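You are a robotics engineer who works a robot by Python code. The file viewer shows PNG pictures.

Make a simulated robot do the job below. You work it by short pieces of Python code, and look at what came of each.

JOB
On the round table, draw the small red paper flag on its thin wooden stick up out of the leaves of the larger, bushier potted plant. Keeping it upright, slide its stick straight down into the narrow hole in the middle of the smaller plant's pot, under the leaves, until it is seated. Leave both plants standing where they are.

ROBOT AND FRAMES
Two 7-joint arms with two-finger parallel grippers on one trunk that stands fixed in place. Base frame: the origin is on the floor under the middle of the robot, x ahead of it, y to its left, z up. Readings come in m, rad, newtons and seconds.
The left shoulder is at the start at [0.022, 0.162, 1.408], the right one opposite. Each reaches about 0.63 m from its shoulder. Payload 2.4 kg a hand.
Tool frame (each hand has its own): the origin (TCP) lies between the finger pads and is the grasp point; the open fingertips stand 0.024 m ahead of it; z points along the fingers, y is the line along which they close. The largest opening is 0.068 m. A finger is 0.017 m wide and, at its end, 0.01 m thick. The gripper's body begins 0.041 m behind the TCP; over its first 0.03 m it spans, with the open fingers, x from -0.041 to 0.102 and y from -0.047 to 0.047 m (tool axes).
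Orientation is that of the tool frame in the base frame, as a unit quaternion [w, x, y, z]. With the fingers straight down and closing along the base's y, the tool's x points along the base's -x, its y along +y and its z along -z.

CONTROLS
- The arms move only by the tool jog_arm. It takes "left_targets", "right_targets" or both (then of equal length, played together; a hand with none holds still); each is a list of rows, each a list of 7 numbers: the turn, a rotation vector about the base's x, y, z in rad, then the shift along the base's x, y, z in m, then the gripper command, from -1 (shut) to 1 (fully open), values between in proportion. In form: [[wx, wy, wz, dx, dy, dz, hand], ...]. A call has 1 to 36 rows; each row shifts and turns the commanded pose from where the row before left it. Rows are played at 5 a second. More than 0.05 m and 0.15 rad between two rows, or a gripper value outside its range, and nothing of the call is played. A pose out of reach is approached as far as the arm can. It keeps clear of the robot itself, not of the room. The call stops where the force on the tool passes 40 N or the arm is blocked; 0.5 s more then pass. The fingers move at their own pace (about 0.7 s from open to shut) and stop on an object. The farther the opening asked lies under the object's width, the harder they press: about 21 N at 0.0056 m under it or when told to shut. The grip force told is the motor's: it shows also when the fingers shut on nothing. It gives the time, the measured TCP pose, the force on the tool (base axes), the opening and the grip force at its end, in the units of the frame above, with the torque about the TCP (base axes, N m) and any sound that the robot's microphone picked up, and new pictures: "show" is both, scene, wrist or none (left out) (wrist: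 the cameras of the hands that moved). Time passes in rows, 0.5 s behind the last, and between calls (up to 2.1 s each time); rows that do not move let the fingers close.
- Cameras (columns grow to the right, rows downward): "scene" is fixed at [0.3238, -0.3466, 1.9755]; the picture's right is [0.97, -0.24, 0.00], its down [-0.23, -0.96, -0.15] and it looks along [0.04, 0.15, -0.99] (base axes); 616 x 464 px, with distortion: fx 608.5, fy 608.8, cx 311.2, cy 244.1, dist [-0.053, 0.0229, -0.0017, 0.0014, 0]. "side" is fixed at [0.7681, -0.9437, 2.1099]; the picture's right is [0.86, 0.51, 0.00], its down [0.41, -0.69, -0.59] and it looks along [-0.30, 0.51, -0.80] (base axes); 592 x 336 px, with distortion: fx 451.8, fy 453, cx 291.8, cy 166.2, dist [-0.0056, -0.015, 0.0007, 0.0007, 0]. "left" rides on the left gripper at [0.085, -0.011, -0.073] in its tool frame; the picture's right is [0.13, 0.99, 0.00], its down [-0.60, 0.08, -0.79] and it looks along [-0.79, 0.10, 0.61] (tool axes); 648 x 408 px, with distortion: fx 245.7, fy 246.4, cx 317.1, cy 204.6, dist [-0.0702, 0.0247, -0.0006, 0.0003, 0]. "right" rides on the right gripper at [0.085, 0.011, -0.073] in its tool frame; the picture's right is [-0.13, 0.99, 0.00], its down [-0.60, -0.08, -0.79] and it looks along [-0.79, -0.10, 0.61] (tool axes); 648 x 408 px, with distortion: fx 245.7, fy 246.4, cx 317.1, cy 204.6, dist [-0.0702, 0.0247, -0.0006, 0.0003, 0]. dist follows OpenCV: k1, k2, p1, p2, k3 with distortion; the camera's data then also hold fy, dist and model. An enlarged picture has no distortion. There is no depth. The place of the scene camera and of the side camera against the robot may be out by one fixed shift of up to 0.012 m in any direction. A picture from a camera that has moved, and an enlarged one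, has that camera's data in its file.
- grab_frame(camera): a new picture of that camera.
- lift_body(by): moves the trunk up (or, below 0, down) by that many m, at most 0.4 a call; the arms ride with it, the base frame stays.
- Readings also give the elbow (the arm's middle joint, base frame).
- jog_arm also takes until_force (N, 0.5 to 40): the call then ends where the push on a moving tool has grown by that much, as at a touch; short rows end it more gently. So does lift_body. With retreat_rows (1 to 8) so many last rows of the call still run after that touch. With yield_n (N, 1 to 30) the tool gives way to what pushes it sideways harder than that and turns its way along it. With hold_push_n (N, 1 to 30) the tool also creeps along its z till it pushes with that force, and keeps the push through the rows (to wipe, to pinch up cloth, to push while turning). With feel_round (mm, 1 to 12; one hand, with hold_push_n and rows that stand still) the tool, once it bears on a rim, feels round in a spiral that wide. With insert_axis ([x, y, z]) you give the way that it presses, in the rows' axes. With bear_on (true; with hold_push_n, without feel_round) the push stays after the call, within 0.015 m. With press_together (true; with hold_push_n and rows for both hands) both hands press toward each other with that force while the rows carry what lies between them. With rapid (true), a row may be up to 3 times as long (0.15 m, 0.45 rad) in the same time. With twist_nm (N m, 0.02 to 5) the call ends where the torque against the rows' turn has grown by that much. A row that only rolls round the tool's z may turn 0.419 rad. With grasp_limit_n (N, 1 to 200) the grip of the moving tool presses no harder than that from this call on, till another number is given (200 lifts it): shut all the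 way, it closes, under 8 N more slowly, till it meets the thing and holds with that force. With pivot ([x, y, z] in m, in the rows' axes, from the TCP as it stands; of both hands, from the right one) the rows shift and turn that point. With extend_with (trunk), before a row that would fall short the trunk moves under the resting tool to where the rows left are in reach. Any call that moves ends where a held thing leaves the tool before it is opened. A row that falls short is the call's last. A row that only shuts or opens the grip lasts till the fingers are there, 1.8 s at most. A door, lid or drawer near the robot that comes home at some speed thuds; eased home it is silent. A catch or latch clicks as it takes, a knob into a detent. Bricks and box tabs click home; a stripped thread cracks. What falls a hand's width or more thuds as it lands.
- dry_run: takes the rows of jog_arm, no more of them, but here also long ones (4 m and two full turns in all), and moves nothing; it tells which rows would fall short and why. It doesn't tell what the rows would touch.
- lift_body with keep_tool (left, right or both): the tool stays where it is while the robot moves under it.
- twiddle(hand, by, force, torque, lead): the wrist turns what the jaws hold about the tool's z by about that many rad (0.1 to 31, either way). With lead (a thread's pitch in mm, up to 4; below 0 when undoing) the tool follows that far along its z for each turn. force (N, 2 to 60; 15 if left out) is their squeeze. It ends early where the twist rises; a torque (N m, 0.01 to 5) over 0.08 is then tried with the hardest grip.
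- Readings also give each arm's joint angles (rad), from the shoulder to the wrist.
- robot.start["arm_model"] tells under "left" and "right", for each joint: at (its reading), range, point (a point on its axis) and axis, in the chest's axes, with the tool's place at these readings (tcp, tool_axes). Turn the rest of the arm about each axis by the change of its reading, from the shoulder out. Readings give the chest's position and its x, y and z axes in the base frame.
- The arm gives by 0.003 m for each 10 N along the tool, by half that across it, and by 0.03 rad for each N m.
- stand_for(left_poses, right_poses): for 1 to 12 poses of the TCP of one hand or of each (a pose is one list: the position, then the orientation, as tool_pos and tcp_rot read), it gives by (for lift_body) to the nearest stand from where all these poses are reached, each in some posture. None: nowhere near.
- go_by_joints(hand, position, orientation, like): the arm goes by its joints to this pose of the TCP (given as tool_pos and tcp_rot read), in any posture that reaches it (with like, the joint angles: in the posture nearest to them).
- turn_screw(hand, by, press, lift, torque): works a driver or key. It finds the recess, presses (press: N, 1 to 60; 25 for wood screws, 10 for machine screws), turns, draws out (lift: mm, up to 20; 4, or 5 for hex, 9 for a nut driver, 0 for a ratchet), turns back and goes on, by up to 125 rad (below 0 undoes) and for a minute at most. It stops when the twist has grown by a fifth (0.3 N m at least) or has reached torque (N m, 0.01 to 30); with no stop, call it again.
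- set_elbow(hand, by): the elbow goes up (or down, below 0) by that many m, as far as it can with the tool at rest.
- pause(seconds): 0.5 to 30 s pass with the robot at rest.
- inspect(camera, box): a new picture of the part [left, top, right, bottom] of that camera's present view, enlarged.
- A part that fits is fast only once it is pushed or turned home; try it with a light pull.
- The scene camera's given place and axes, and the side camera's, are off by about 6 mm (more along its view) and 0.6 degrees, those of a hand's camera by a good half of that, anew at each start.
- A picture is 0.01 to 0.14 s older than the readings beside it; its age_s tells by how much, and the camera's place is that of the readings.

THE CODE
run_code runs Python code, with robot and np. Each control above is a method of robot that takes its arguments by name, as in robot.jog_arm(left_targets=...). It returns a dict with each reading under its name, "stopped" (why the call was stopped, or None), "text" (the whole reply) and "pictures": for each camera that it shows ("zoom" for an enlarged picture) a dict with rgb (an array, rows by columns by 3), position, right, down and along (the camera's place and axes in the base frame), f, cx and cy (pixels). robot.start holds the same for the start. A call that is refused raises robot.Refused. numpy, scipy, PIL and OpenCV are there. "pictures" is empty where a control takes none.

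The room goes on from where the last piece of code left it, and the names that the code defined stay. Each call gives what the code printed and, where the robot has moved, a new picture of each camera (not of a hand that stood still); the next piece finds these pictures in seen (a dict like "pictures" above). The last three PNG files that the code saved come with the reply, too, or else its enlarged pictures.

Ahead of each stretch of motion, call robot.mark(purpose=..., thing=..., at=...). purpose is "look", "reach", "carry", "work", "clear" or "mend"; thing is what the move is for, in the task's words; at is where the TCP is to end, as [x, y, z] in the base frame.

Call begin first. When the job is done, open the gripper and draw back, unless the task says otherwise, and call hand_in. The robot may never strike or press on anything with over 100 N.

Request:
begin()

```text
The code runs in /workdir/runs/start0.
time_s: 0.0
left_tool_pos: [0.2754, 0.0341, 1.0778]
left_tcp_rot: [-0.001, 0.0, 1.0, 0.001]
left_force: [0.0, 0.1, -0.6]
left_moment: [0.02, 0.0, 0.0]
left_grip_width: 0.0677
left_grip_force: 0.1
left_joint angles: [0.166, -0.08, -0.463, 1.819, -0.002, -1.993, 0.469]
left_elbow: [0.0807, 0.1278, 1.1763]
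right_tool_pos: [0.2525, -0.209, 1.0645]
right_tcp_rot: [-0.001, 0.0, 1.0, -0.001]
right_force: [-0.5, -0.3, 1.3]
right_moment: [0.01, -0.04, 0.01]
right_grip_width: 0.0677
right_grip_force: 0.0
right_joint angles: [0.169, 0.876, -0.6, 2.007, 0.796, -1.569, 0.71]
right_elbow: [0.0735, -0.3355, 1.2505]
trunk travel left (down, up): [-0.621, 0.228]
chest position: [0.0056, -0.0029, 1.4076]
chest axes: [[0.9999, 0.0004, -0.0114], [-0.0004, 1.0, 0.0015], [0.0114, -0.0015, 0.9999]]
at 0 s; pictures: scene, right, left, side
```

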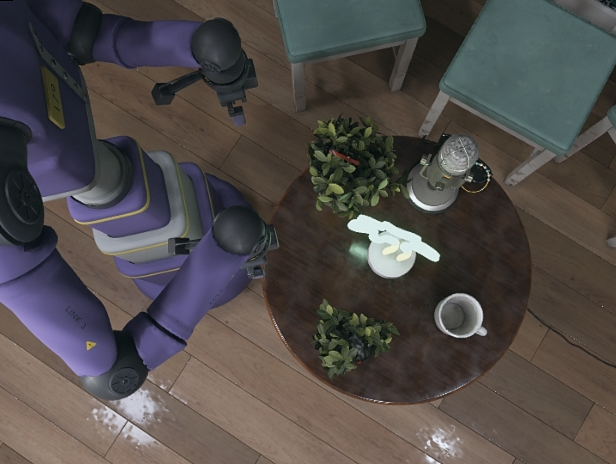

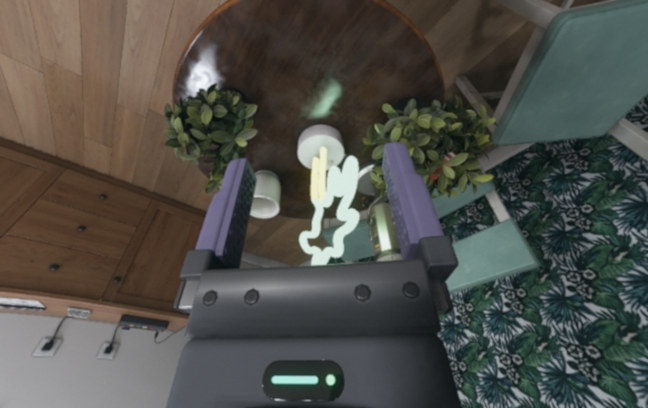

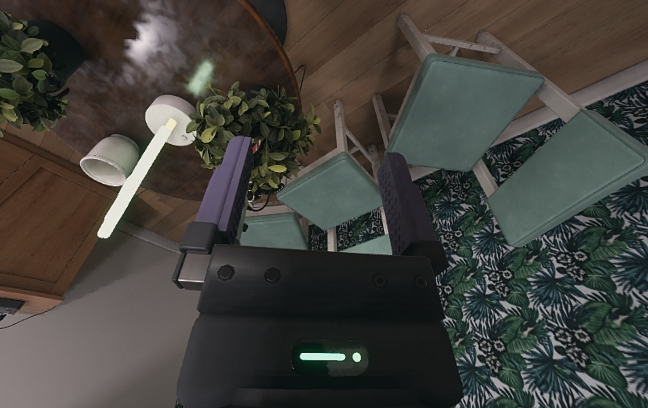

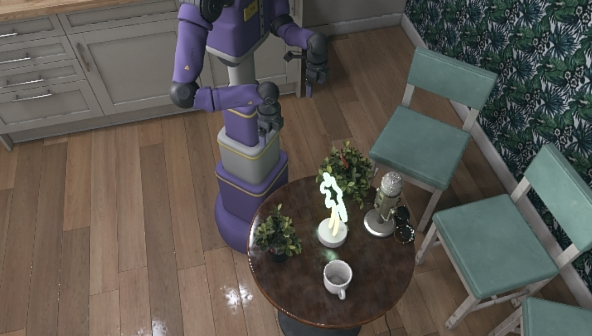

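```python
import json
from PIL import Image
S=robot.start
print({k:(v if k not in('pictures',) else list(v)) for k,v in S.items() if k!='text'})
for k,p in S['pictures'].items():
    print(k,{a:(np.round(b,4).tolist() if not isinstance(b,str) else b) for a,b in p.items() if a!='rgb'})
Z={}
Z['sc_big']=robot.inspect(camera='scene',box=[295,105,415,225])['pictures']['zoom']
Z['sc_small']=robot.inspect(camera='scene',box=[300,285,410,385])['pictures']['zoom']
Z['side_big']=robot.inspect(camera='side',box=[305,130,395,215])['pictures']['zoom']
print({a:b for a,b in Z['sc_big'].items() if a!='rgb'},Z['sc_big']['rgb'].shape)
```

```text
{'stopped': None, 'time_s': 0.0, 'left_tool_pos': [0.2754, 0.0341, 1.0778], 'left_tcp_rot': [-0.001, 0.0, 1.0, 0.001], 'left_force': [0.0, 0.1, -0.6], 'left_moment': [0.02, 0.0, 0.0], 'left_grip_width': 0.0677, 'left_grip_force': 0.1, 'left_joint angles': [0.166, -0.08, -0.463, 1.819, -0.002, -1.993, 0.469], 'left_elbow': [0.0807, 0.1278, 1.1763], 'right_tool_pos': [0.2525, -0.209, 1.0645], 'right_tcp_rot': [-0.001, 0.0, 1.0, -0.001], 'right_force': [-0.5, -0.3, 1.3], 'right_moment': [0.01, -0.04, 0.01], 'right_grip_width': 0.0677, 'right_grip_force': 0.0, 'right_joint angles': [0.169, 0.876, -0.6, 2.007, 0.796, -1.569, 0.71], 'right_elbow': [0.0735, -0.3355, 1.2505], 'trunk travel left (down, up)': [-0.621, 0.228], 'chest position': [0.0056, -0.0029, 1.4076], 'chest axes': [[0.9999, 0.0004, -0.0114], [-0.0004, 1.0, 0.0015], [0.0114, -0.0015, 0.9999]], 'pictures': ['scene', 'right', 'left', 'side'], 'arm_model': {'left': {'at': [0.16581, -0.08011, -0.46321, 1.81916, -0.00122, -1.99334, 0.46949], 'range': [[-1.15192, 2.96706], [-0.40143, 2.56563], [-2.56563, 2.56563], [0.03491, 2.51327], [-2.86234, 2.86234], [-2.00713, 2.00713], [-3.00197, 3.00197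]], 'point': [[0.0159, 0.1033, 0.0001], [0.0159, 0.1644, 0.0], [0.0279, 0.1585, -0.0705], [0.0789, 0.1332, -0.2301], [0.1459, 0.0992, -0.2241], [0.2672, 0.0375, -0.1607], [0.2679, 0.0373, -0.2157]], 'axis': [[0.0, -1.0, 0.0015], [0.9858, 0.0002, 0.1678], [-0.1673, 0.0815, 0.9825], [-0.4525, -0.8918, -0.0031], [-0.808, 0.4114, -0.4218], [-0.4521, -0.892, -0.0041], [-0.0133, 0.0021, 0.9999]], 'slides': [False, False, False, False, False, False, False], 'tcp': [0.2694, 0.0371, -0.3267], 'tool_axes': [[-0.9999, -0.0004, -0.0133], [-0.0003, 1.0, -0.0021], [0.0133, -0.0021, -0.9999]]}, 'right': {'at': [0.17, 0.87598, -0.60022, 2.00695, 0.79622, -1.56905, 0.71], 'range': [[-1.15192, 2.96706], [-0.40143, 2.56563], [-2.56563, 2.56563], [0.03491, 2.51327], [-2.86234, 2.86234], [-2.00713, 2.00713], [-3.00197, 3.00197]], 'point': [[0.0159, -0.0989, 0.0004], [0.0159, -0.1601, 0.0005], [0.0238, -0.2153, -0.0446], [0.0655, -0.3346, -0.1575], [0.1315, -0.3028, -0.1752], [0.2453, -0.2048, -0.1742], [0.2461, -0.205, -0.2292]], 'axis': [[0.0, -1.0, 0.0015], [-0.9851, -0.0002, -0.172], [0.1101, -0.7691, -0.6296], [0.4473, -0.5273, 0.7224], [0.758, 0.6522, 0.0067], [0.6522, -0.758, 0.0111], [0.0137, -0.0029, -0.9999]], 'slides': [False, False, False, False, False, False, False], 'tcp': [0.2476, -0.2053, -0.3402], 'tool_axes': [[-0.9999, -0.0006, -0.0137], [-0.0005, 1.0, -0.0029], [0.0137, -0.0029, -0.9999]]}}}
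scene {'position': [0.3238, -0.3466, 1.9755], 'right': [0.972, -0.2351, 0.0], 'down': [-0.2324, -0.9608, -0.1512], 'along': [0.0355, 0.1469, -0.9885], 'f': 608.5, 'cx': 311.2, 'cy': 244.1, 'fy': 608.8, 'dist': [-0.053, 0.0229, -0.0017, 0.0014, 0.0], 'model': 'radial', 'age_s': 0.035}
right {'position': [0.1683, -0.1977, 1.1367], 'right': [0.1281, 0.9917, 0.0008], 'down': [0.6032, -0.0786, 0.7937], 'along': [0.7872, -0.1012, -0.6084], 'f': 245.7, 'cx': 317.1, 'cy': 204.6, 'fy': 246.4, 'dist': [-0.0702, 0.0247, -0.0006, 0.0003, 0.0], 'model': 'radial', 'age_s': 0.039}
left {'position': [0.1888, 0.0231, 1.1521], 'right': [-0.13, 0.9915, 0.0021], 'down': [0.6043, 0.0776, 0.793], 'along': [0.7861, 0.1044, -0.6092], 'f': 245.7, 'cx': 317.1, 'cy': 204.6, 'fy': 246.4, 'dist': [-0.0702, 0.0247, -0.0006, 0.0003, 0.0], 'model': 'radial', 'age_s': 0.025}
side {'position': [0.7681, -0.9437, 2.1099], 'right': [0.8598, 0.5107, 0.0], 'down': [0.4107, -0.6915, -0.5943], 'along': [-0.3035, 0.511, -0.8042], 'f': 451.8, 'cx': 291.8, 'cy': 166.2, 'fy': 453.0, 'dist': [-0.0056, -0.015, 0.0007, 0.0007, 0.0], 'model': 'radial', 'age_s': 0.043}
{'position': array([ 0.3238, -0.3466,  1.9755]), 'right': array([ 0.972 , -0.2351,  0.    ]), 'down': array([-0.2324, -0.9608, -0.1512]), 'along': array([ 0.0355,  0.1469, -0.9885]), 'f': 2338.1, 'cx': 139.3, 'cy': 535.4, 'age_s': 0.035} (462, 616, 3)
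at 0 s; pictures: 002_zoom.png, 003_zoom.png, 004_zoom.png
```

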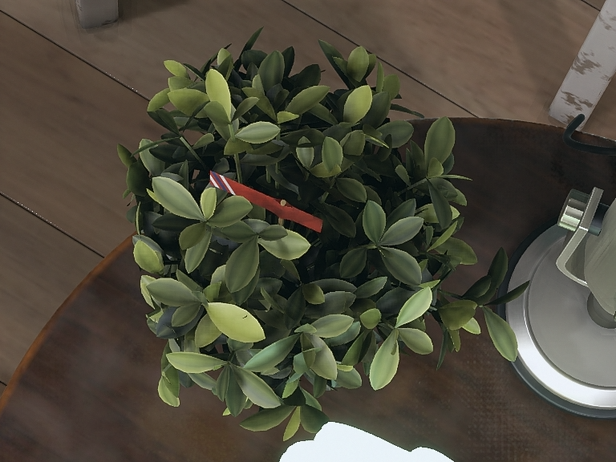

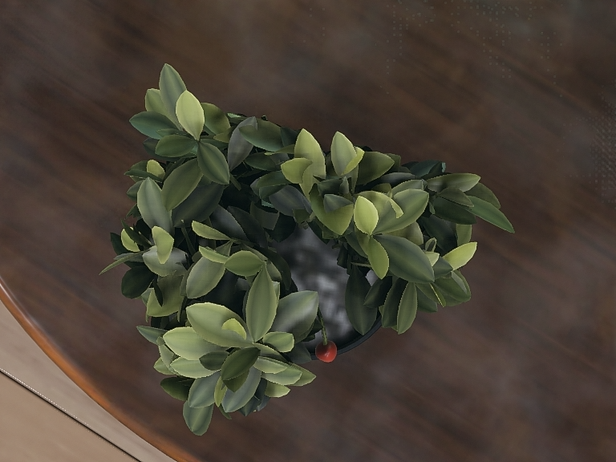

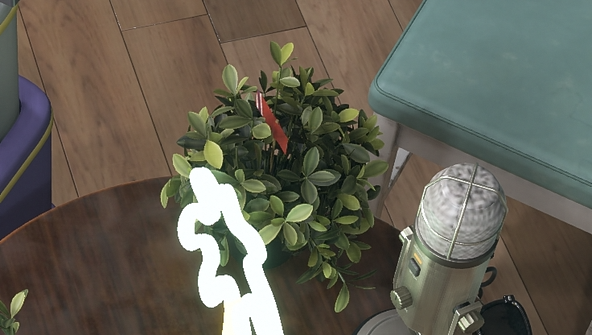

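```python
Z['sc_flag']=robot.inspect(camera='scene',box=[320,140,372,179])['pictures']['zoom']
Z['side_flag']=robot.inspect(camera='side',box=[322,140,372,175])['pictures']['zoom']
Z['r_flag']=robot.inspect(camera='right',box=[380,115,490,200])['pictures']['zoom']
```

```text
at 0 s; pictures: 005_zoom.png, 006_zoom.png, 007_zoom.png
```

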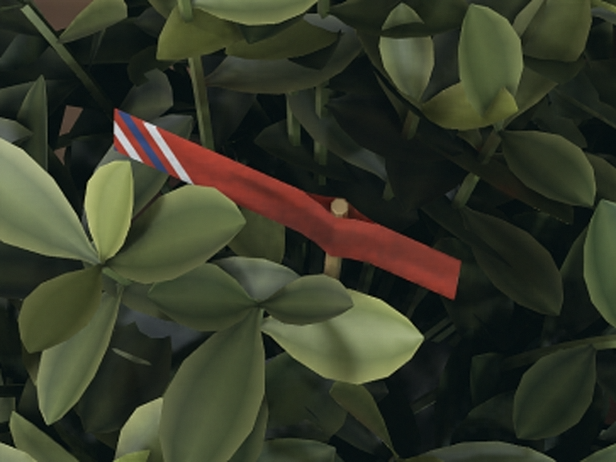

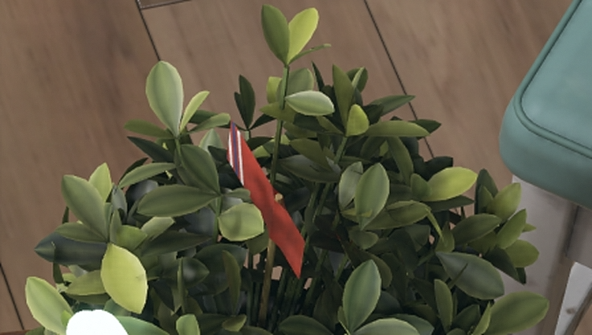

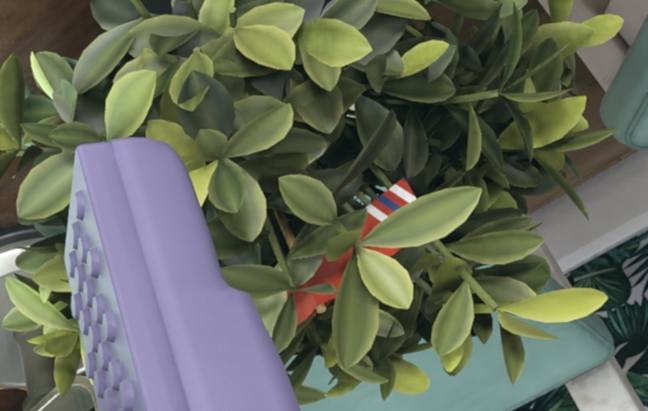

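```python
Z['l_flag']=robot.inspect(camera='left',box=[200,100,310,185])['pictures']['zoom']
Z['side_small']=robot.inspect(camera='side',box=[238,195,328,275])['pictures']['zoom']
Z['r_small']=robot.inspect(camera='right',box=[150,80,290,200])['pictures']['zoom']
```

```text
at 0 s; pictures: 008_zoom.png, 009_zoom.png, 010_zoom.png
```

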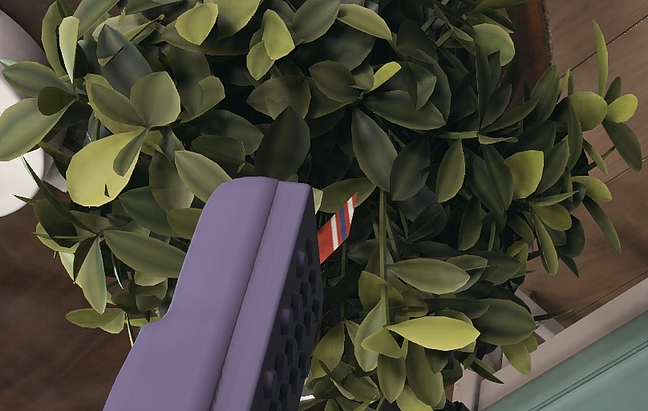

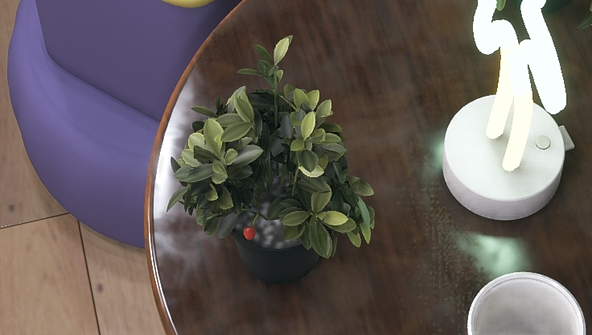

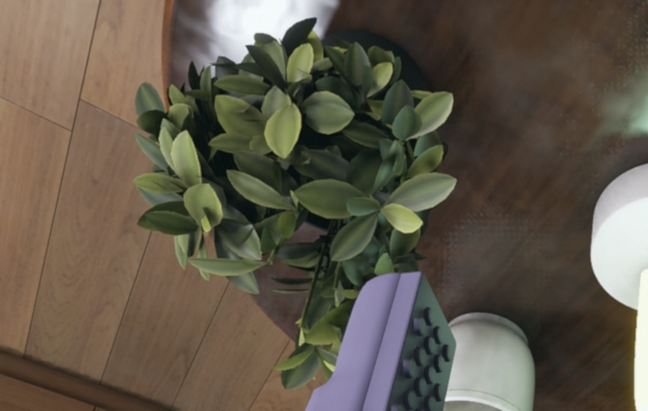

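```python
import cv2
def ray(p,u,v):
    f=p['f']; fy=p.get('fy',f)
    if p.get('dist') is not None and np.any(np.array(p['dist'])!=0):
        K=np.array([[f,0,p['cx']],[0,fy,p['cy']],[0,0,1.]])
        x,y=cv2.undistortPoints(np.array([[[u,v]]],float),K,np.array(p['dist'],float))[0,0]
    else:
        x=(u-p['cx'])/f; y=(v-p['cy'])/fy
    d=np.array(p['along'])+x*np.array(p['right'])+y*np.array(p['down'])
    return np.array(p['position'],float),d/np.linalg.norm(d)
def proj(p,P):
    d=np.array(P,float)-np.array(p['position'])
    c=np.array([d@np.array(p['right']),d@np.array(p['down']),d@np.array(p['along'])])
    f=p['f']; fy=p.get('fy',f)
    K=np.array([[f,0,p['cx']],[0,fy,p['cy']],[0,0,1.]])
    dist=np.array(p['dist'],float) if p.get('dist') is not None else np.zeros(5)
    return cv2.projectPoints(c[None],np.zeros(3),np.zeros(3),K,dist)[0][0,0]
def tri(*obs):
    A=np.zeros((3,3));b=np.zeros(3);R=[]
    for p,u,v in obs:
        o,d=ray(p,u,v);M=np.eye(3)-np.outer(d,d);A+=M;b+=M@o;R.append((o,M))
    X=np.linalg.solve(A,b)
    return np.round(X,4),[round(float(np.linalg.norm(M@(X-o))),4) for o,M in R]
def atz(p,u,v,z):
    o,d=ray(p,u,v);return np.round(o+d*(z-o[2])/d[2],4)
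print('stick top',tri((Z['sc_flag'],339,207),(Z['side_flag'],279,197),(Z['r_flag'],321,309)))
print(' sc+r',tri((Z['sc_flag'],339,207),(Z['r_flag'],321,309)))
print(' side+r',tri((Z['side_flag'],279,197),(Z['r_flag'],321,309)))
print(' sc+side',tri((Z['sc_flag'],339,207),(Z['side_flag'],279,197)))
print('stripe top',tri((Z['sc_flag'],116,108),(Z['side_flag'],233,123),(Z['r_flag'],416,198)))
print('stripe bot',tri((Z['sc_flag'],114,147),(Z['side_flag'],228,160),(Z['r_flag'],404,178),(Z['l_flag'],357,193)))
print('stripe bot',tri((Z['r_flag'],404,178),(Z['l_flag'],357,193)))
print('other top',tri((Z['sc_flag'],461,262),(Z['side_flag'],305,240)))
print('other bot',tri((Z['sc_flag'],455,299),(Z['side_flag'],299,279)))
print('berry',tri((Z['sc_small'],326,351),(Z['side_small'],249,233)))
Z['sc_s2']=robot.inspect(camera='scene',box=[328,318,388,363])['pictures']['zoom']
Z['side_s2']=robot.inspect(camera='side',box=[252,225,308,268])['pictures']['zoom']
Z['l_small']=robot.inspect(camera='left',box=[0,10,130,140])['pictures']['zoom']
```

```text
stick top (array([ 0.4586, -0.0496,  0.8848]), [0.0116, 0.0089, 0.0046])
 sc+r (array([ 0.4715, -0.042 ,  0.8692]), [0.0034, 0.0034])
 side+r (array([ 0.4509, -0.0554,  0.8879]), [0.0008, 0.0008])
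 sc+side (array([ 0.4596, -0.0533,  0.8973]), [0.0096, 0.0096])
stripe top (array([ 0.4278, -0.023 ,  0.8733]), [0.0136, 0.01, 0.0081])
stripe bot (array([ 0.4275, -0.026 ,  0.8588]), [0.014, 0.008, 0.003, 0.0052])
stripe bot (array([ 0.4249, -0.029 ,  0.8576]), [0.0014, 0.0014])
other top (array([ 0.4759, -0.0662,  0.898 ]), [0.0093, 0.0093])
other bot (array([ 0.4765, -0.0661,  0.8753]), [0.0098, 0.0098])
berry (array([ 0.394 , -0.4192,  0.7904]), [0.0102, 0.0102])
at 0 s; pictures: 011_zoom.png, 012_zoom.png, 013_zoom.png
```

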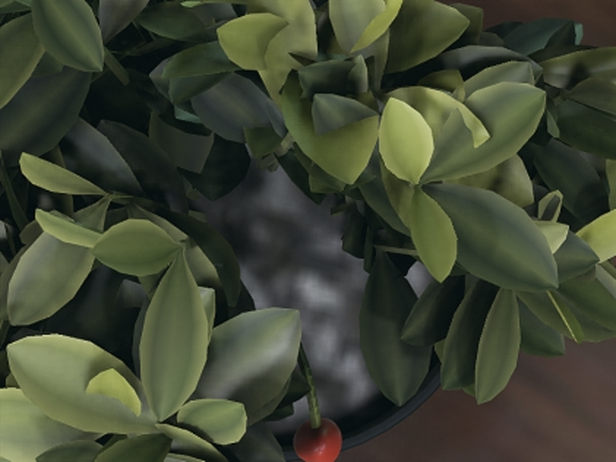

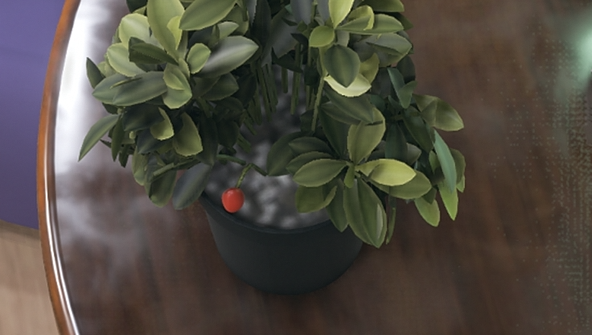

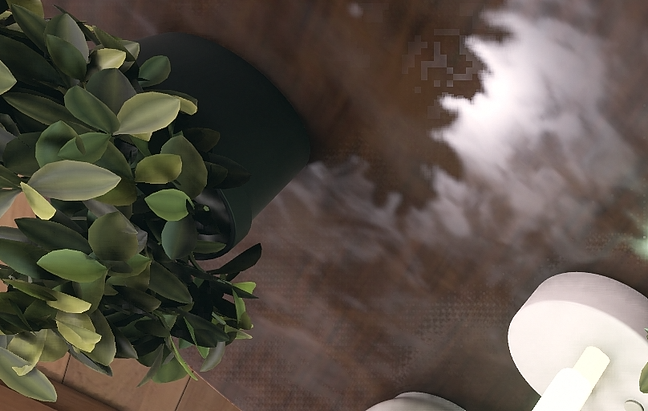

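```python
def save(p,name,g=0.5,scale=1.5,crop=None,marks=None):
    a=p['rgb'] if isinstance(p,dict) else p
    a=(255*(a/255.)**g).astype(np.uint8)
    x0=y0=0
    if crop: x0,y0=crop[:2]; a=a[crop[1]:crop[3],crop[0]:crop[2]]
    a=cv2.resize(a,None,fx=scale,fy=scale,interpolation=cv2.INTER_CUBIC)
    a=np.ascontiguousarray(a)
    if marks is not None:
        for m in marks:
            c=m[2] if len(m)>2 else (255,0,255)
            cv2.circle(a,(int(round((m[0]-x0+.5)*scale-.5)),int(round((m[1]-y0+.5)*scale-.5))),2,c,-1)
    Image.fromarray(a).save(name)
Z['sc_s3']=robot.inspect(camera='scene',box=[322,316,388,372])['pictures']['zoom']
save(Z['sc_s3'],'a.png',0.45,2)
save(Z['side_s2'],'b.png',0.45,2)
save(Z['l_small'],'c.png',0.45,2)
```

```text
at 0 s; pictures: a.png, b.png, c.png
```

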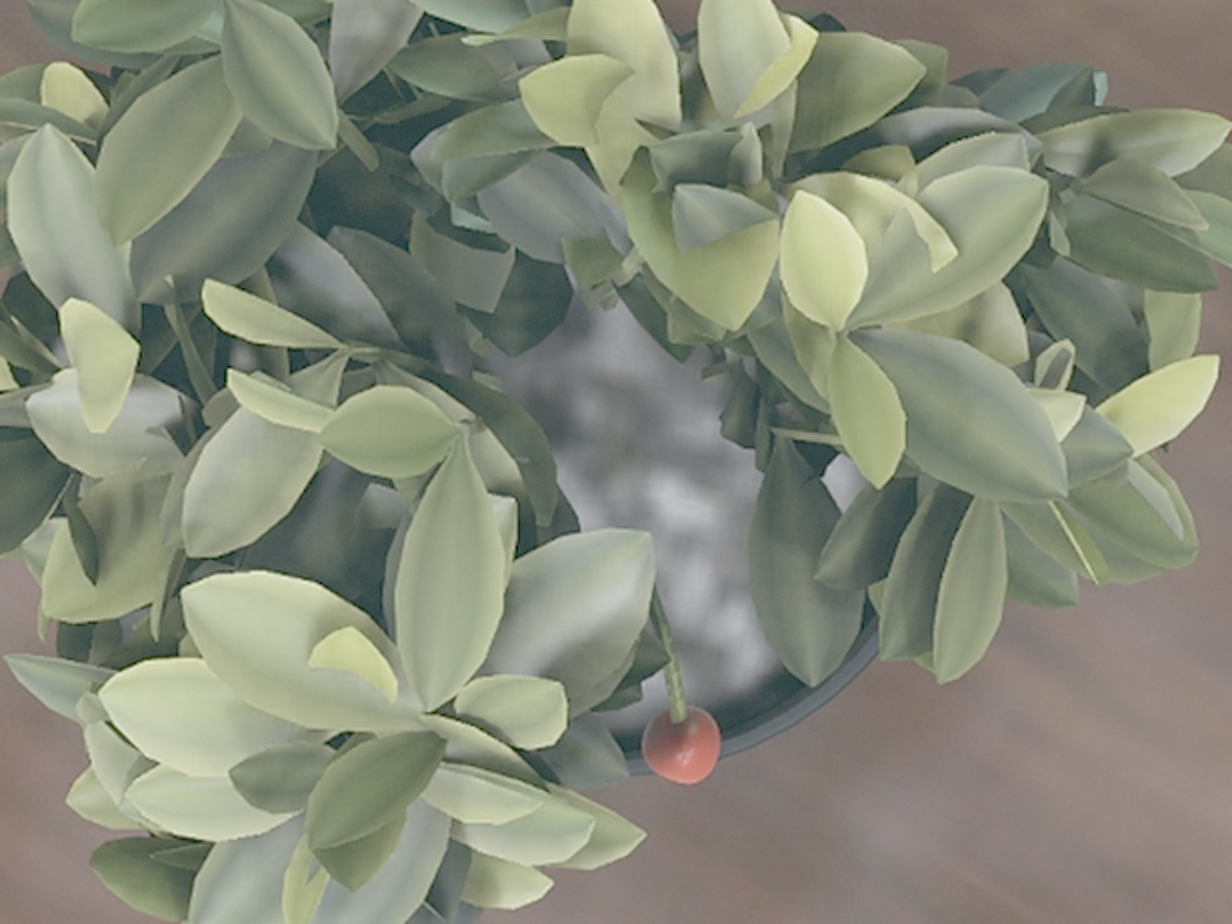

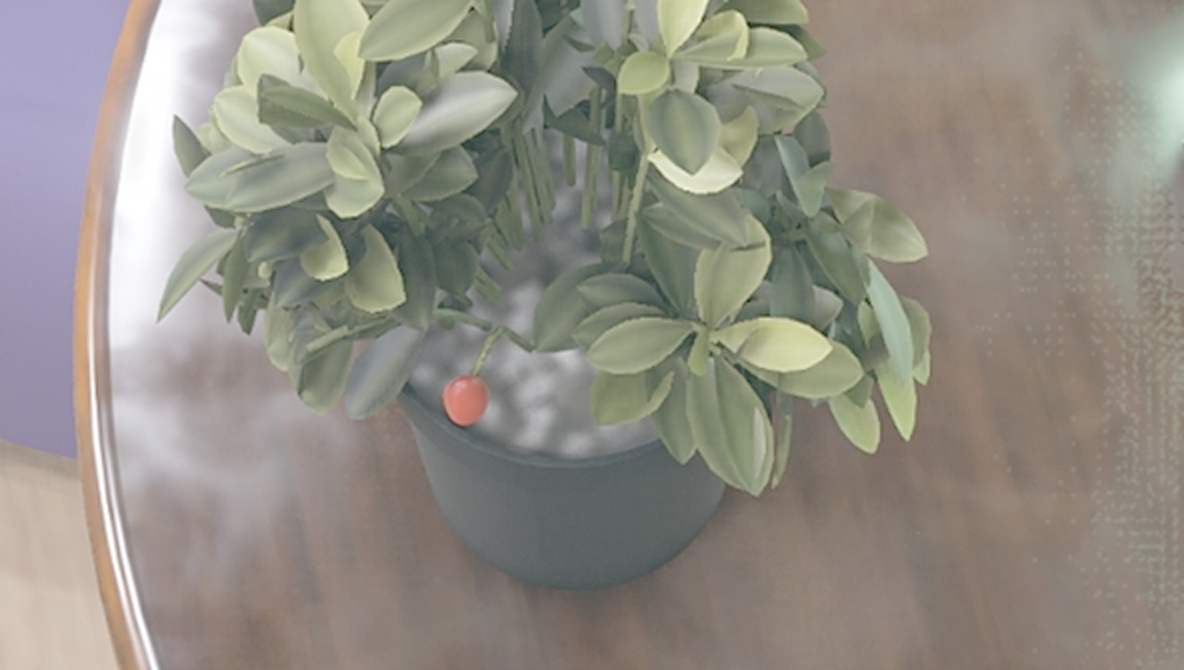

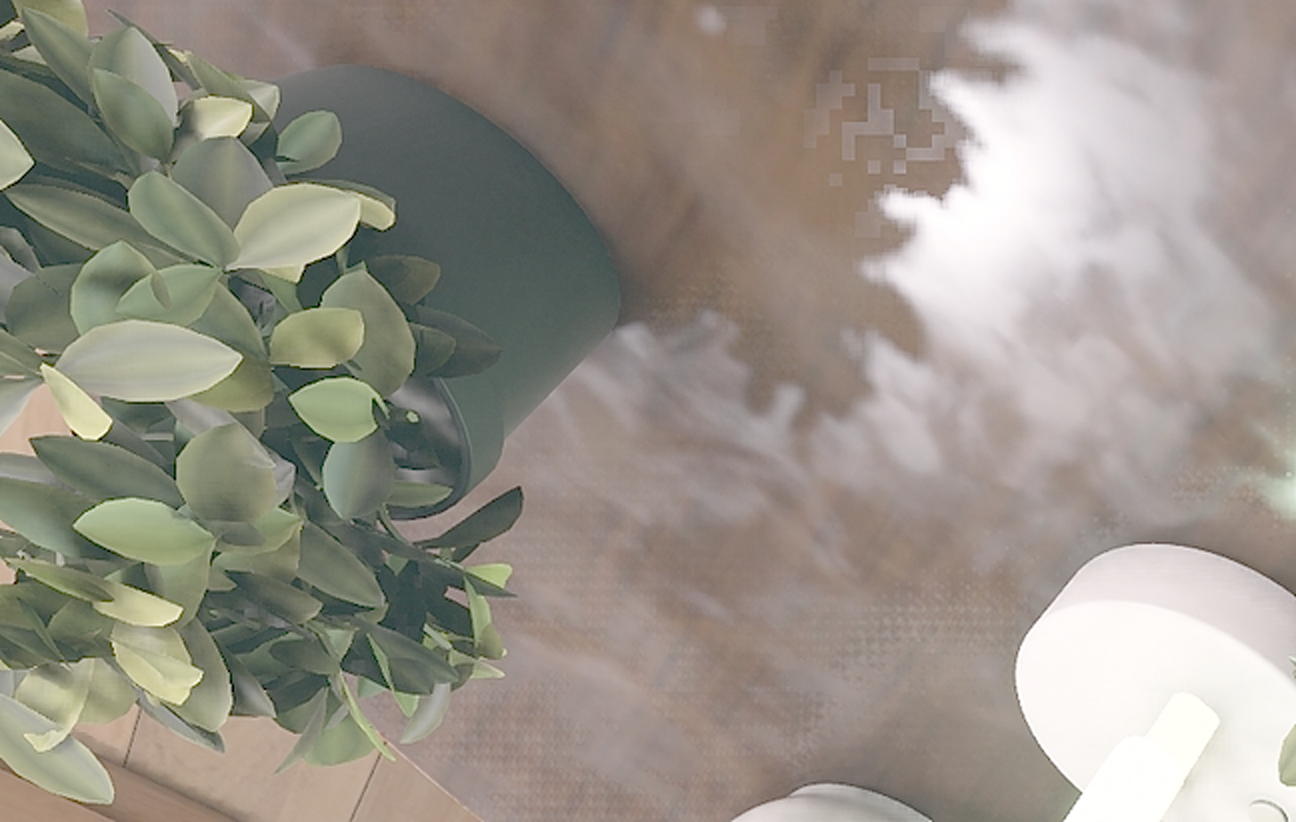

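```python
Z['sc_lamp']=robot.inspect(camera='scene',box=[335,200,455,290])['pictures']['zoom']
Z['side_lamp']=robot.inspect(camera='side',box=[280,165,400,255])['pictures']['zoom']
Z['r_lamp']=robot.inspect(camera='right',box=[240,110,420,275])['pictures']['zoom']
```

```text
at 0 s; pictures: 015_zoom.png, 016_zoom.png, 017_zoom.png
```

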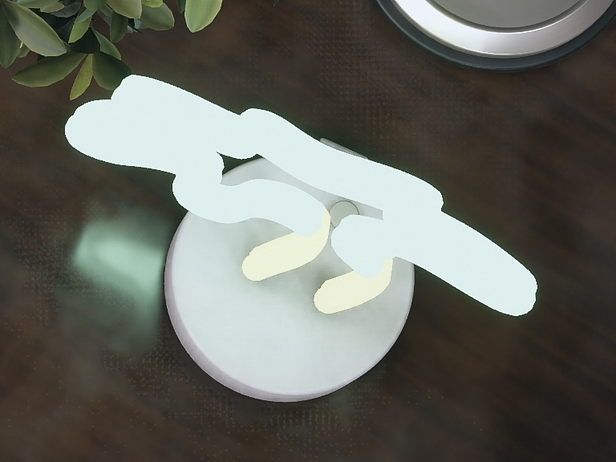

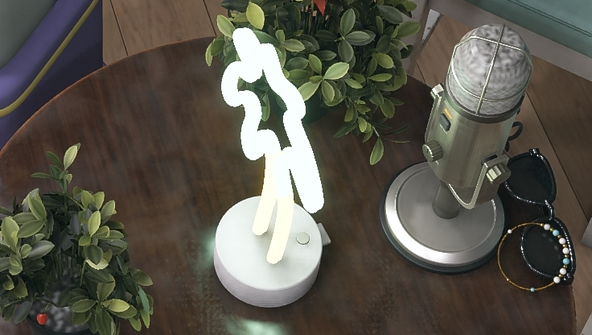

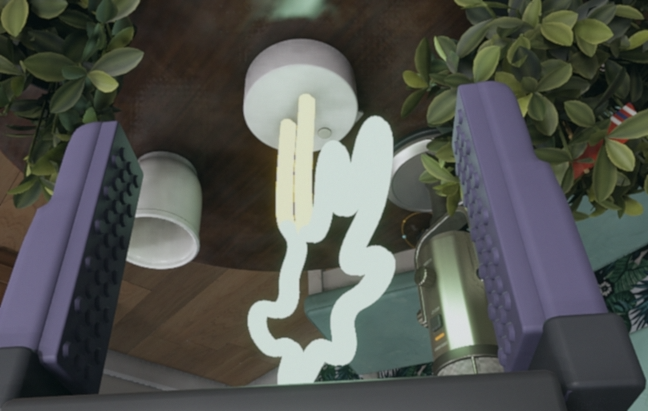

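```python
Z['sc_rh']=robot.inspect(camera='scene',box=[205,205,305,285])['pictures']['zoom']
Z['sc_lh']=robot.inspect(camera='scene',box=[180,55,280,135])['pictures']['zoom']
Z['side_h']=robot.inspect(camera='side',box=[235,55,345,145])['pictures']['zoom']
def fm(p,hands):
    m=[]
    for T in hands:
        for s in(-1,1):
            for dx in(-.0085,.0085):
                m.append(proj(p,np.array(T)+[dx,s*0.034,-0.024]))
    return m
TL=S['left_tool_pos'];TR=S['right_tool_pos']
save(Z['sc_rh'],'a.png',0.6,1.5,marks=fm(Z['sc_rh'],[TR]))
save(Z['sc_lh'],'b.png',0.6,1.5,marks=fm(Z['sc_lh'],[TL]))
save(Z['side_h'],'c.png',0.6,2,marks=fm(Z['side_h'],[TL,TR]))
```

```text
at 0 s; pictures: a.png, b.png, c.png
```

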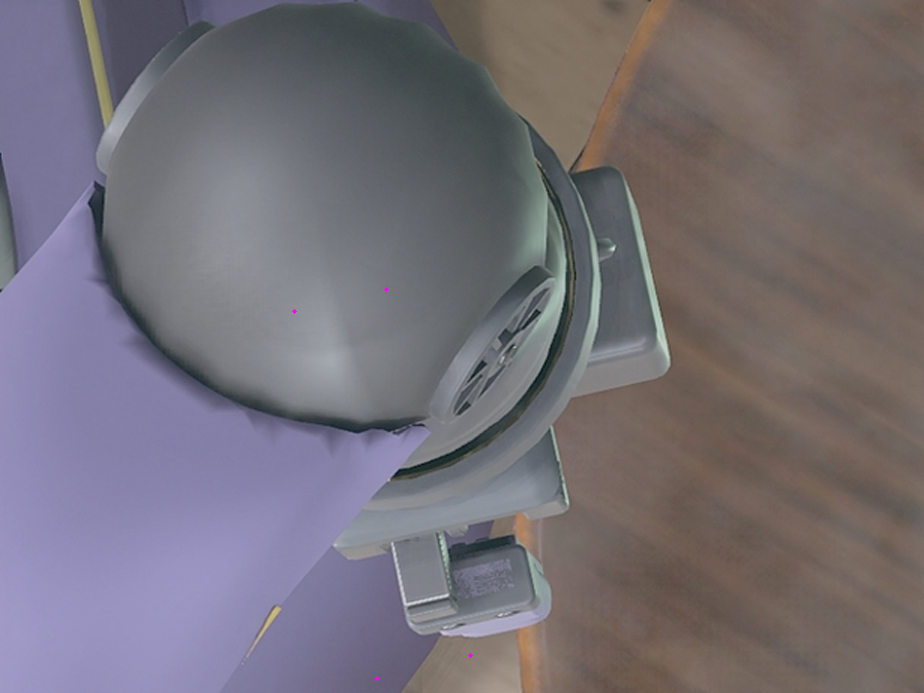

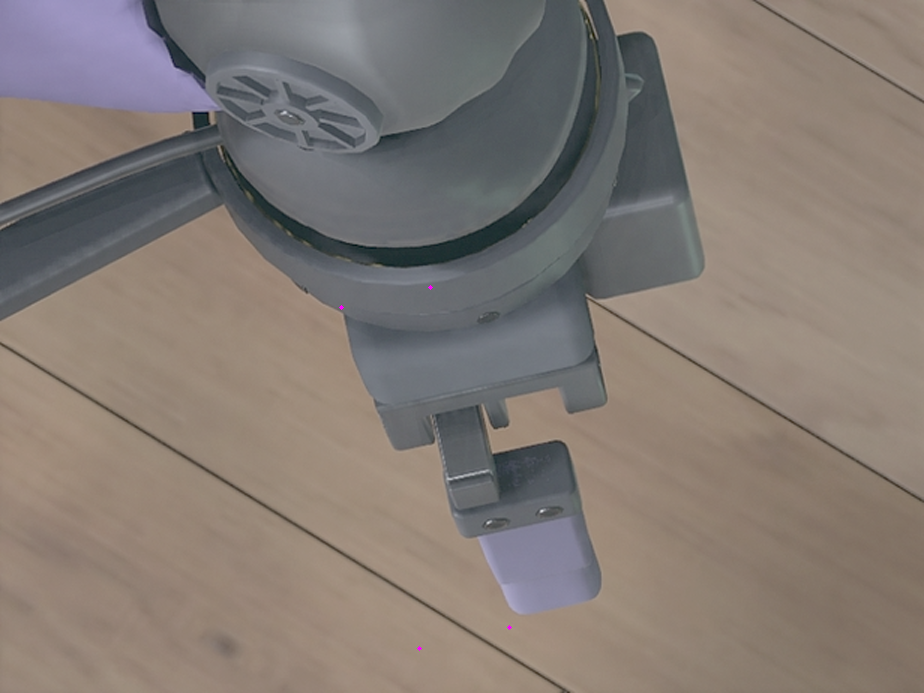

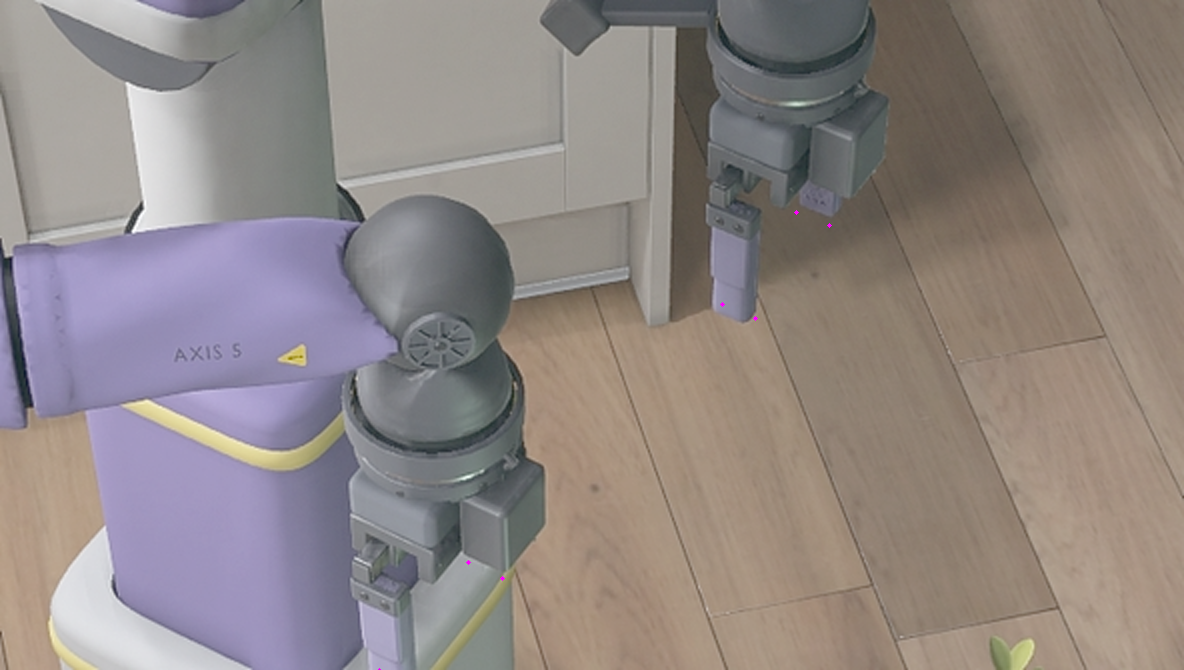

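```python
from scipy.optimize import least_squares
from scipy.spatial.transform import Rotation as Rot
def camof(k):
    return {'sc':'scene','side':'side','r':'right','l':'left'}[k.split('_')[0]]
def corr(p,c):
    # c: shift(3) and turn(3) in the camera's own axes
    A=np.array([p['right'],p['down'],p['along']],float).T
    U,_,Vt=np.linalg.svd(A);A=U@Vt
    B=A@Rot.from_rotvec(c[3:]).as_matrix()
    q=dict(p);q['position']=np.array(p['position'])+A@c[:3];q['right'],q['down'],q['along']=B.T
    return q
def h(x,y,s): return ((x+.5)/s-.5,(y+.5)/s-.5)
PTS={'stick':[('sc_flag',339,207),('side_flag',279,197),('r_flag',321,309)],
 'stT':[('sc_flag',116,108),('side_flag',233,123),('r_flag',416,198)],
 'stB':[('sc_flag',114,147),('side_flag',228,160),('r_flag',404,178),('l_flag',357,193)],
 'oT':[('sc_flag',461,262),('side_flag',305,240)],
 'oB':[('sc_flag',455,299),('side_flag',299,279)],
 'berry':[('sc_s3',*h(681,745,2)),('side_s2',*h(465,400,2))],
 'button':[('sc_lamp',343,214),('side_lamp',303,238),('r_lamp',324,132),('l_small',634,408)],
}
FIX=[(np.array(TL)+[0,-.041,-.023],'sc_lh',*h(560,607,1.5)),(np.array(TL)+[0,-.041,-.023],'side_h',*h(733,320,2)),
     (np.array(TL)+[0,.034,-.024],'side_h',*h(819,212,2)),(np.array(TR)+[0,-.042,-.022],'sc_rh',*h(497,634,1.5))]
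CIRC={'rim':[('side_s2',[h(*a,2) for a in[(440,428),(480,452),(530,466),(580,468),(620,462),(660,446)]]),
             ('l_small',[h(*a,2) for a in[(440,380),(460,415),(470,460),(462,497),(430,517),(400,519)]]),
             ('sc_s3',[h(*a,2) for a in[(630,775),(730,757),(780,732),(830,700),(875,655)]])],
      'base':[('side_s2',[h(*a,2) for a in[(450,527),(480,560),(530,582),(580,589),(630,581),(680,555),(710,520)]]),
              ('l_small',[h(*a,2) for a in[(360,65),(420,78),(480,110),(540,160),(590,225),(620,295)]])]}
CAMS=['scene','side','right','left']
def solve(verbose=True,sig=None):
    names=list(PTS)
    x0=np.r_[np.zeros(24),np.concatenate([tri(*[(Z[k],u,v) for k,u,v in PTS[n]])[0] for n in names]),[.39,-.38,.77,.045,.70,.035]]
    def res(x,det=None):
        C={c:x[6*i:6*i+6] for i,c in enumerate(CAMS)}
        cache={}
        def P(k):
            if k not in cache: cache[k]=corr(Z[k],C[camof(k)])
            return cache[k]
        r=[]
        for c in CAMS:
            s=(.008,.007) if c in('scene','side') else (.002,.004)
            r+=list(C[c][:3]/s[0])+list(C[c][3:]/s[1])
        def pe(X,k,u,v):
            p=P(k);o,d=ray(p,u,v);w=X-o;e=w-d*(w@d)
            return np.array([e@p['right'],e@p['down']])
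        for i,n in enumerate(names):
            X=x[24+3*i:27+3*i]
            for k,u,v in PTS[n]:
                e=pe(X,k,u,v);r+=list(e/.0007)
                if det is not None: det.append((n,k,np.round(e*1000,1)))
        for X,k,u,v in FIX:
            e=pe(X,k,u,v);r+=list(e/.002)
            if det is not None: det.append(('fix',k,np.round(e*1000,1)))
        cx,cy,zr,rr,zb,rb=x[-6:]
        for n,(z,R) in{'rim':(zr,rr),'base':(zb,rb)}.items():
            for k,pts in CIRC[n]:
                ee=[]
                for u,v in pts:
                    o,d=ray(P(k),u,v);q=o+d*(z-o[2])/d[2]
                    n2=np.array([q[0]-cx,q[1]-cy]);dist=np.linalg.norm(n2);n2/=dist
                    w=1/np.sqrt(1+(n2@d[:2]/d[2])**2)
                    ee.append((dist-R)*w)
                r+=list(np.array(ee)/.0006)
                if det is not None: det.append((n,k,np.round(np.array(ee)*1000,1)))
        return np.array(r)
    s=least_squares(res,x0,loss='soft_l1',f_scale=2,x_scale=.001)
    x=s.x;cov=np.linalg.inv(s.jac.T@s.jac);sd=np.sqrt(np.diag(cov))
    C={c:x[6*i:6*i+6] for i,c in enumerate(CAMS)}
    L={n:x[24+3*i:27+3*i] for i,n in enumerate(names)}
    if verbose:
        det=[];res(x,det)
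        for d in det: print(*d)
    for c in CAMS: print(c,np.round(C[c],4))
    for i,n in enumerate(names): print(n,np.round(L[n],4),np.round(sd[24+3*i:27+3*i],4))
    print('pot cx cy zr rr zb rb',np.round(x[-6:],4),np.round(sd[-6:],4))
    return C,L,x[-6:]
C,L,POT=solve()
def cz(k): return corr(Z[k],C[camof(k)])
print('lamp top',tri((cz('sc_lamp'),130,90),(cz('side_lamp'),245,37)))
print('lamp head',tri((cz('sc_lamp'),80,128),(cz('side_lamp'),245,37)))
print('lamp tail',tri((cz('sc_lamp'),520,298),(cz('side_lamp'),314,203)))
print('lamp foot',tri((cz('sc_lamp'),255,268),(cz('side_lamp'),259,228),(cz('r_lamp'),307,100)))
print('small top leaf',tri((cz('sc_small'),308,130),(cz('side_small'),291,36)))
```

```text
stick sc_flag [ 0.1 -0.2]
stick side_flag [-0.  -0.3]
stick r_flag [-0.4 -0.1]
stT sc_flag [-1.1  0.4]
stT side_flag [0.1 3. ]
stT r_flag [2.4 0.9]
stB sc_flag [0.2 0.1]
stB side_flag [ 0.2 -0.8]
stB r_flag [-0.6 -0.5]
stB l_flag [0.  0.2]
oT sc_flag [ 0.1 -0.2]
oT side_flag [-0.2  0.1]
oB sc_flag [-0.   0.1]
oB side_flag [ 0.1 -0. ]
berry sc_s3 [ 0.1 -0.1]
berry side_s2 [-0.1  0. ]
button sc_lamp [0.2 0.1]
button side_lamp [ 0.  -0.2]
button r_lamp [-0.  -0.2]
button l_small [-0.   0.1]
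fix sc_lh [-0.7 -1.9]
fix side_h [-0.6 -2.1]
fix side_h [-2.1  1. ]
fix sc_rh [ 0.9 -0.7]
rim side_s2 [ 0.2  0.3  0.2  0.  -0.  -0.4]
rim l_small [-0.1  0.  -0.2  0.2  0.2 -0.3]
rim sc_s3 [-0.1  0.2 -0.1  0.  -0.1]
base side_s2 [ 0.   0.3 -0.4 -0.3 -0.1  0.3  0.2]
base l_small [-0.6  0.2  0.5  0.1 -0.6  0.2]
scene [-0.0084  0.0016 -0.005  -0.0117 -0.0044 -0.0131]
side [ 0.0008 -0.0013  0.0062 -0.0016  0.     -0.0046]
right [ 0.0015 -0.0006 -0.0011  0.0031  0.0024  0.0015]
left [-0.0002  0.0006 -0.0007  0.0003 -0.0026  0.0004]
stick [ 0.4504 -0.0531  0.8859] [0.0015 0.0015 0.0024]
stT [ 0.4197 -0.0265  0.8737] [0.0015 0.0017 0.0028]
stB [ 0.4205 -0.0292  0.8616] [0.0014 0.0015 0.0024]
oT [ 0.4669 -0.0661  0.8863] [0.0015 0.0018 0.0031]
oB [ 0.4675 -0.0662  0.8637] [0.0015 0.0018 0.0031]
berry [ 0.3885 -0.4251  0.7922] [0.0019 0.0021 0.0036]
button [ 0.5348 -0.2125  0.738 ] [0.002  0.0017 0.0031]
pot cx cy zr rr zb rb [ 0.3897 -0.3866  0.7808  0.0421  0.7008  0.0327] [0.0019 0.0019 0.003  0.0004 0.0036 0.0007]
lamp top (array([ 0.4391, -0.1768,  0.9431]), [0.001, 0.001])
lamp head (array([ 0.4289, -0.1779,  0.9337]), [0.0113, 0.0113])
lamp tail (array([ 0.5569, -0.2728,  0.9123]), [0.0007, 0.0007])
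lamp foot (array([ 0.4954, -0.2248,  0.7393]), [0.0013, 0.0003, 0.0014])
small top leaf (array([ 0.3848, -0.3404,  0.9561]), [0.0071, 0.0071])
at 0 s; pictures: none, as the robot has not moved
```

```python
def qdown(yaw):
    R=Rot.from_rotvec([0,0,yaw])*Rot.from_quat([0,1,0,0])
    x,y,z,w=R.as_quat();return [w,x,y,z]
yaw=np.radians(-38)
poses=[[.45,-.053,.96],[.45,-.053,.88],[.45,-.053,1.11],[.39,-.387,1.11],[.39,-.387,.85]]
print(robot.stand_for(right_poses=[p+qdown(yaw) for p in poses])['text'])
cur=np.array(TR);rows=[]
for i,p in enumerate(poses):
    rows.append([0,0,yaw if i==0 else 0,*(np.array(p)-cur),0]);cur=np.array(p)
print(robot.dry_run(right_targets=rows)['text'])
m=[proj(cz('sc_s3'),[POT[0],POT[1],.772])]+[proj(cz('sc_s3'),[POT[0]+POT[3]*np.cos(a),POT[1]+POT[3]*np.sin(a),POT[2]]) for a in np.linspace(0,6.28,60)]
save(Z['sc_s3'],'a.png',0.55,1.5,marks=m)
m=[proj(cz('side_s2'),[POT[0],POT[1],.772])]+[proj(cz('side_s2'),[POT[0]+POT[3]*np.cos(a),POT[1]+POT[3]*np.sin(a),POT[2]]) for a in np.linspace(0,6.28,60)]
save(Z['side_s2'],'b.png',0.55,2,marks=m)
```

```text
by: None
right hand would fall short: row 1, 2, 3, 5 (row 1: the arm is stretched; short by 0.067 m and 0.157 rad; the last pose is in reach with the trunk moved by -0.3 m; with extend_with the robot looks for a place from which the rows are in reach)
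at 0 s; pictures: scene, side, a.png, b.png
```

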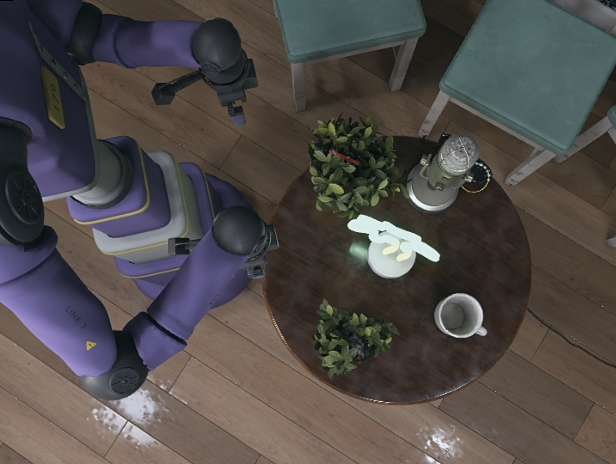

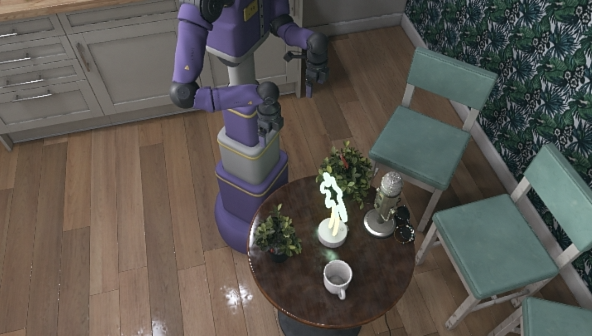

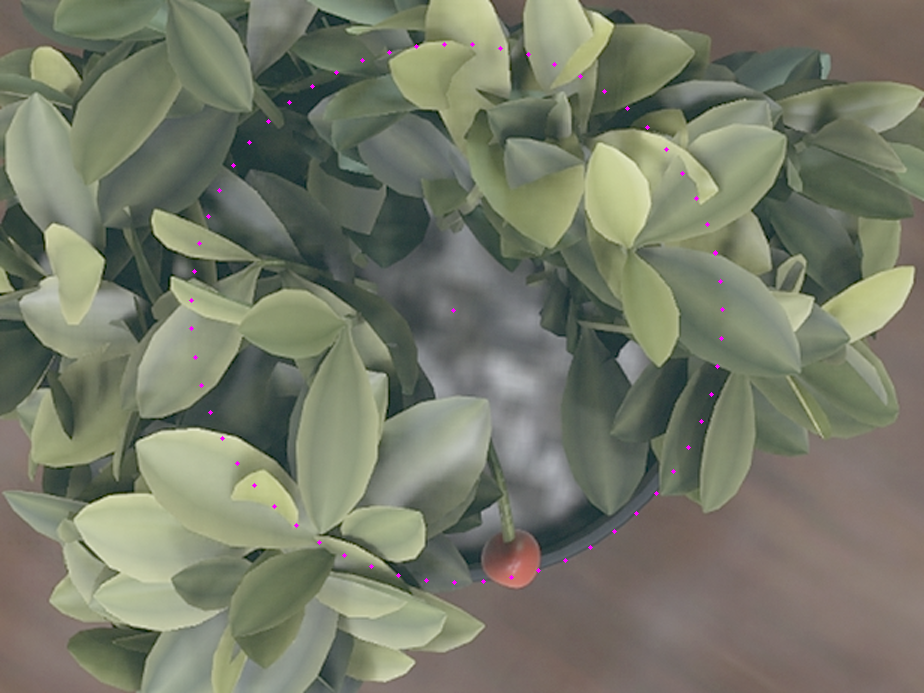

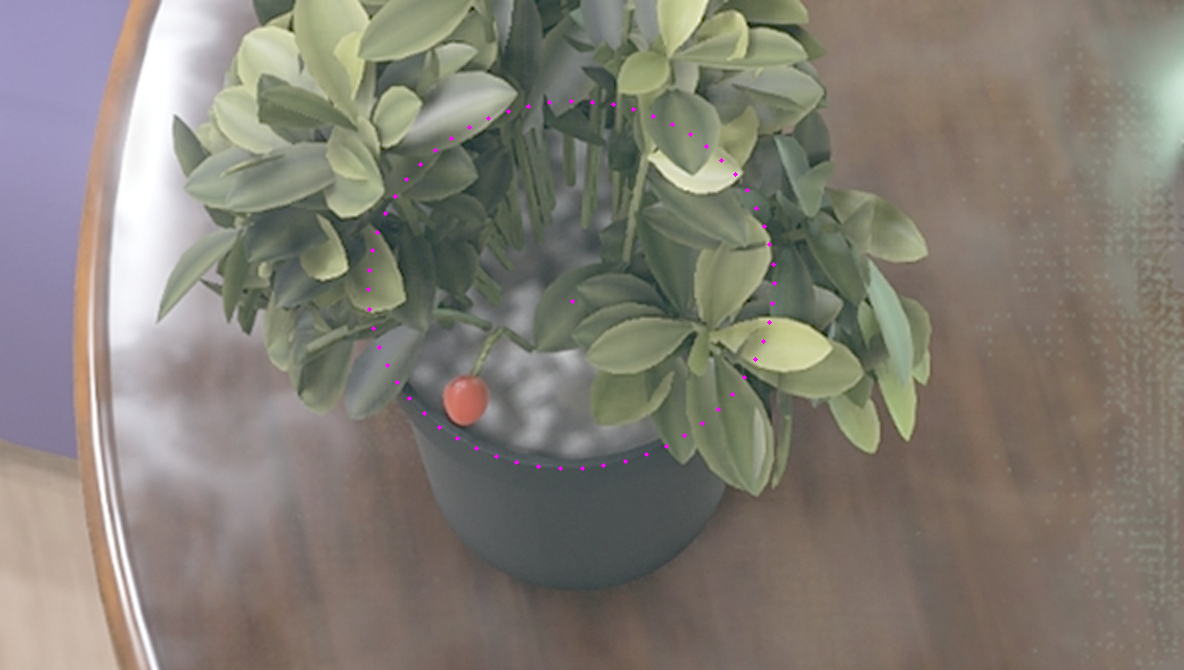

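```python
for hand in('right','left'):
  for yd in(-38,142):
    print(hand,yd,[robot.stand_for(**{hand+'_poses':[p+qdown(np.radians(yd))]}).get('by') for p in poses])
for zs in(1.0,1.03,1.06,1.09):
    ps=[[.45,-.053,.88],[.45,-.053,zs],[.39,-.387,zs],[.39,-.387,.86]]
    print(zs,robot.stand_for(right_poses=[p+qdown(yaw) for p in ps])['text'])
AM=S['arm_model']
def fk(hand,q,full=False):
    m=AM[hand];R=np.eye(3);t=np.zeros(3);pts=[]
    for a,p,ax,qi in zip(m['at'],m['point'],m['axis'],q):
        pts.append(R@np.array(p)+t)
        ax=np.array(ax)/np.linalg.norm(ax);Ri=Rot.from_rotvec(ax*(qi-a)).as_matrix();ti=np.array(p)-Ri@np.array(p)
        t=R@ti+t;R=R@Ri
    out=(R@np.array(m['tcp'])+t,R@np.array(m['tool_axes']).T)
    return out+(pts,) if full else out
P=np.array(AM['right']['point']);print(np.linalg.norm(P[3]-P[1]),np.linalg.norm(P[5]-P[3]),np.linalg.norm(np.array(AM['right']['tcp'])-P[5]))
for e in(0.035,0.2,0.4,0.6,0.8,1.0):
    q=list(AM['right']['at']);q[3]=e;_,_,pts=fk('right',q,True);print(e,np.linalg.norm(pts[5]-pts[1]))
```

```text
right -38 [-0.3, -0.4, -0.1, -0.1, -0.4]
right 142 [-0.3, -0.4, -0.1, -0.1, -0.4]
left -38 [None, None, None, None, None]
left 142 [None, None, None, None, None]
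1.0 by: -0.4
1.03 by: -0.3
1.06 by: -0.3
1.09 by: None
0.24057100822833996 0.22238473418829807 0.1660166859083749
0.035 0.46082110247895974
0.2 0.46291271416474683
0.4 0.46123312676046346
0.6 0.454952287504966
0.8 0.4441332584815649
1.0 0.4288847087970744
at 0 s; pictures: scene, side
```

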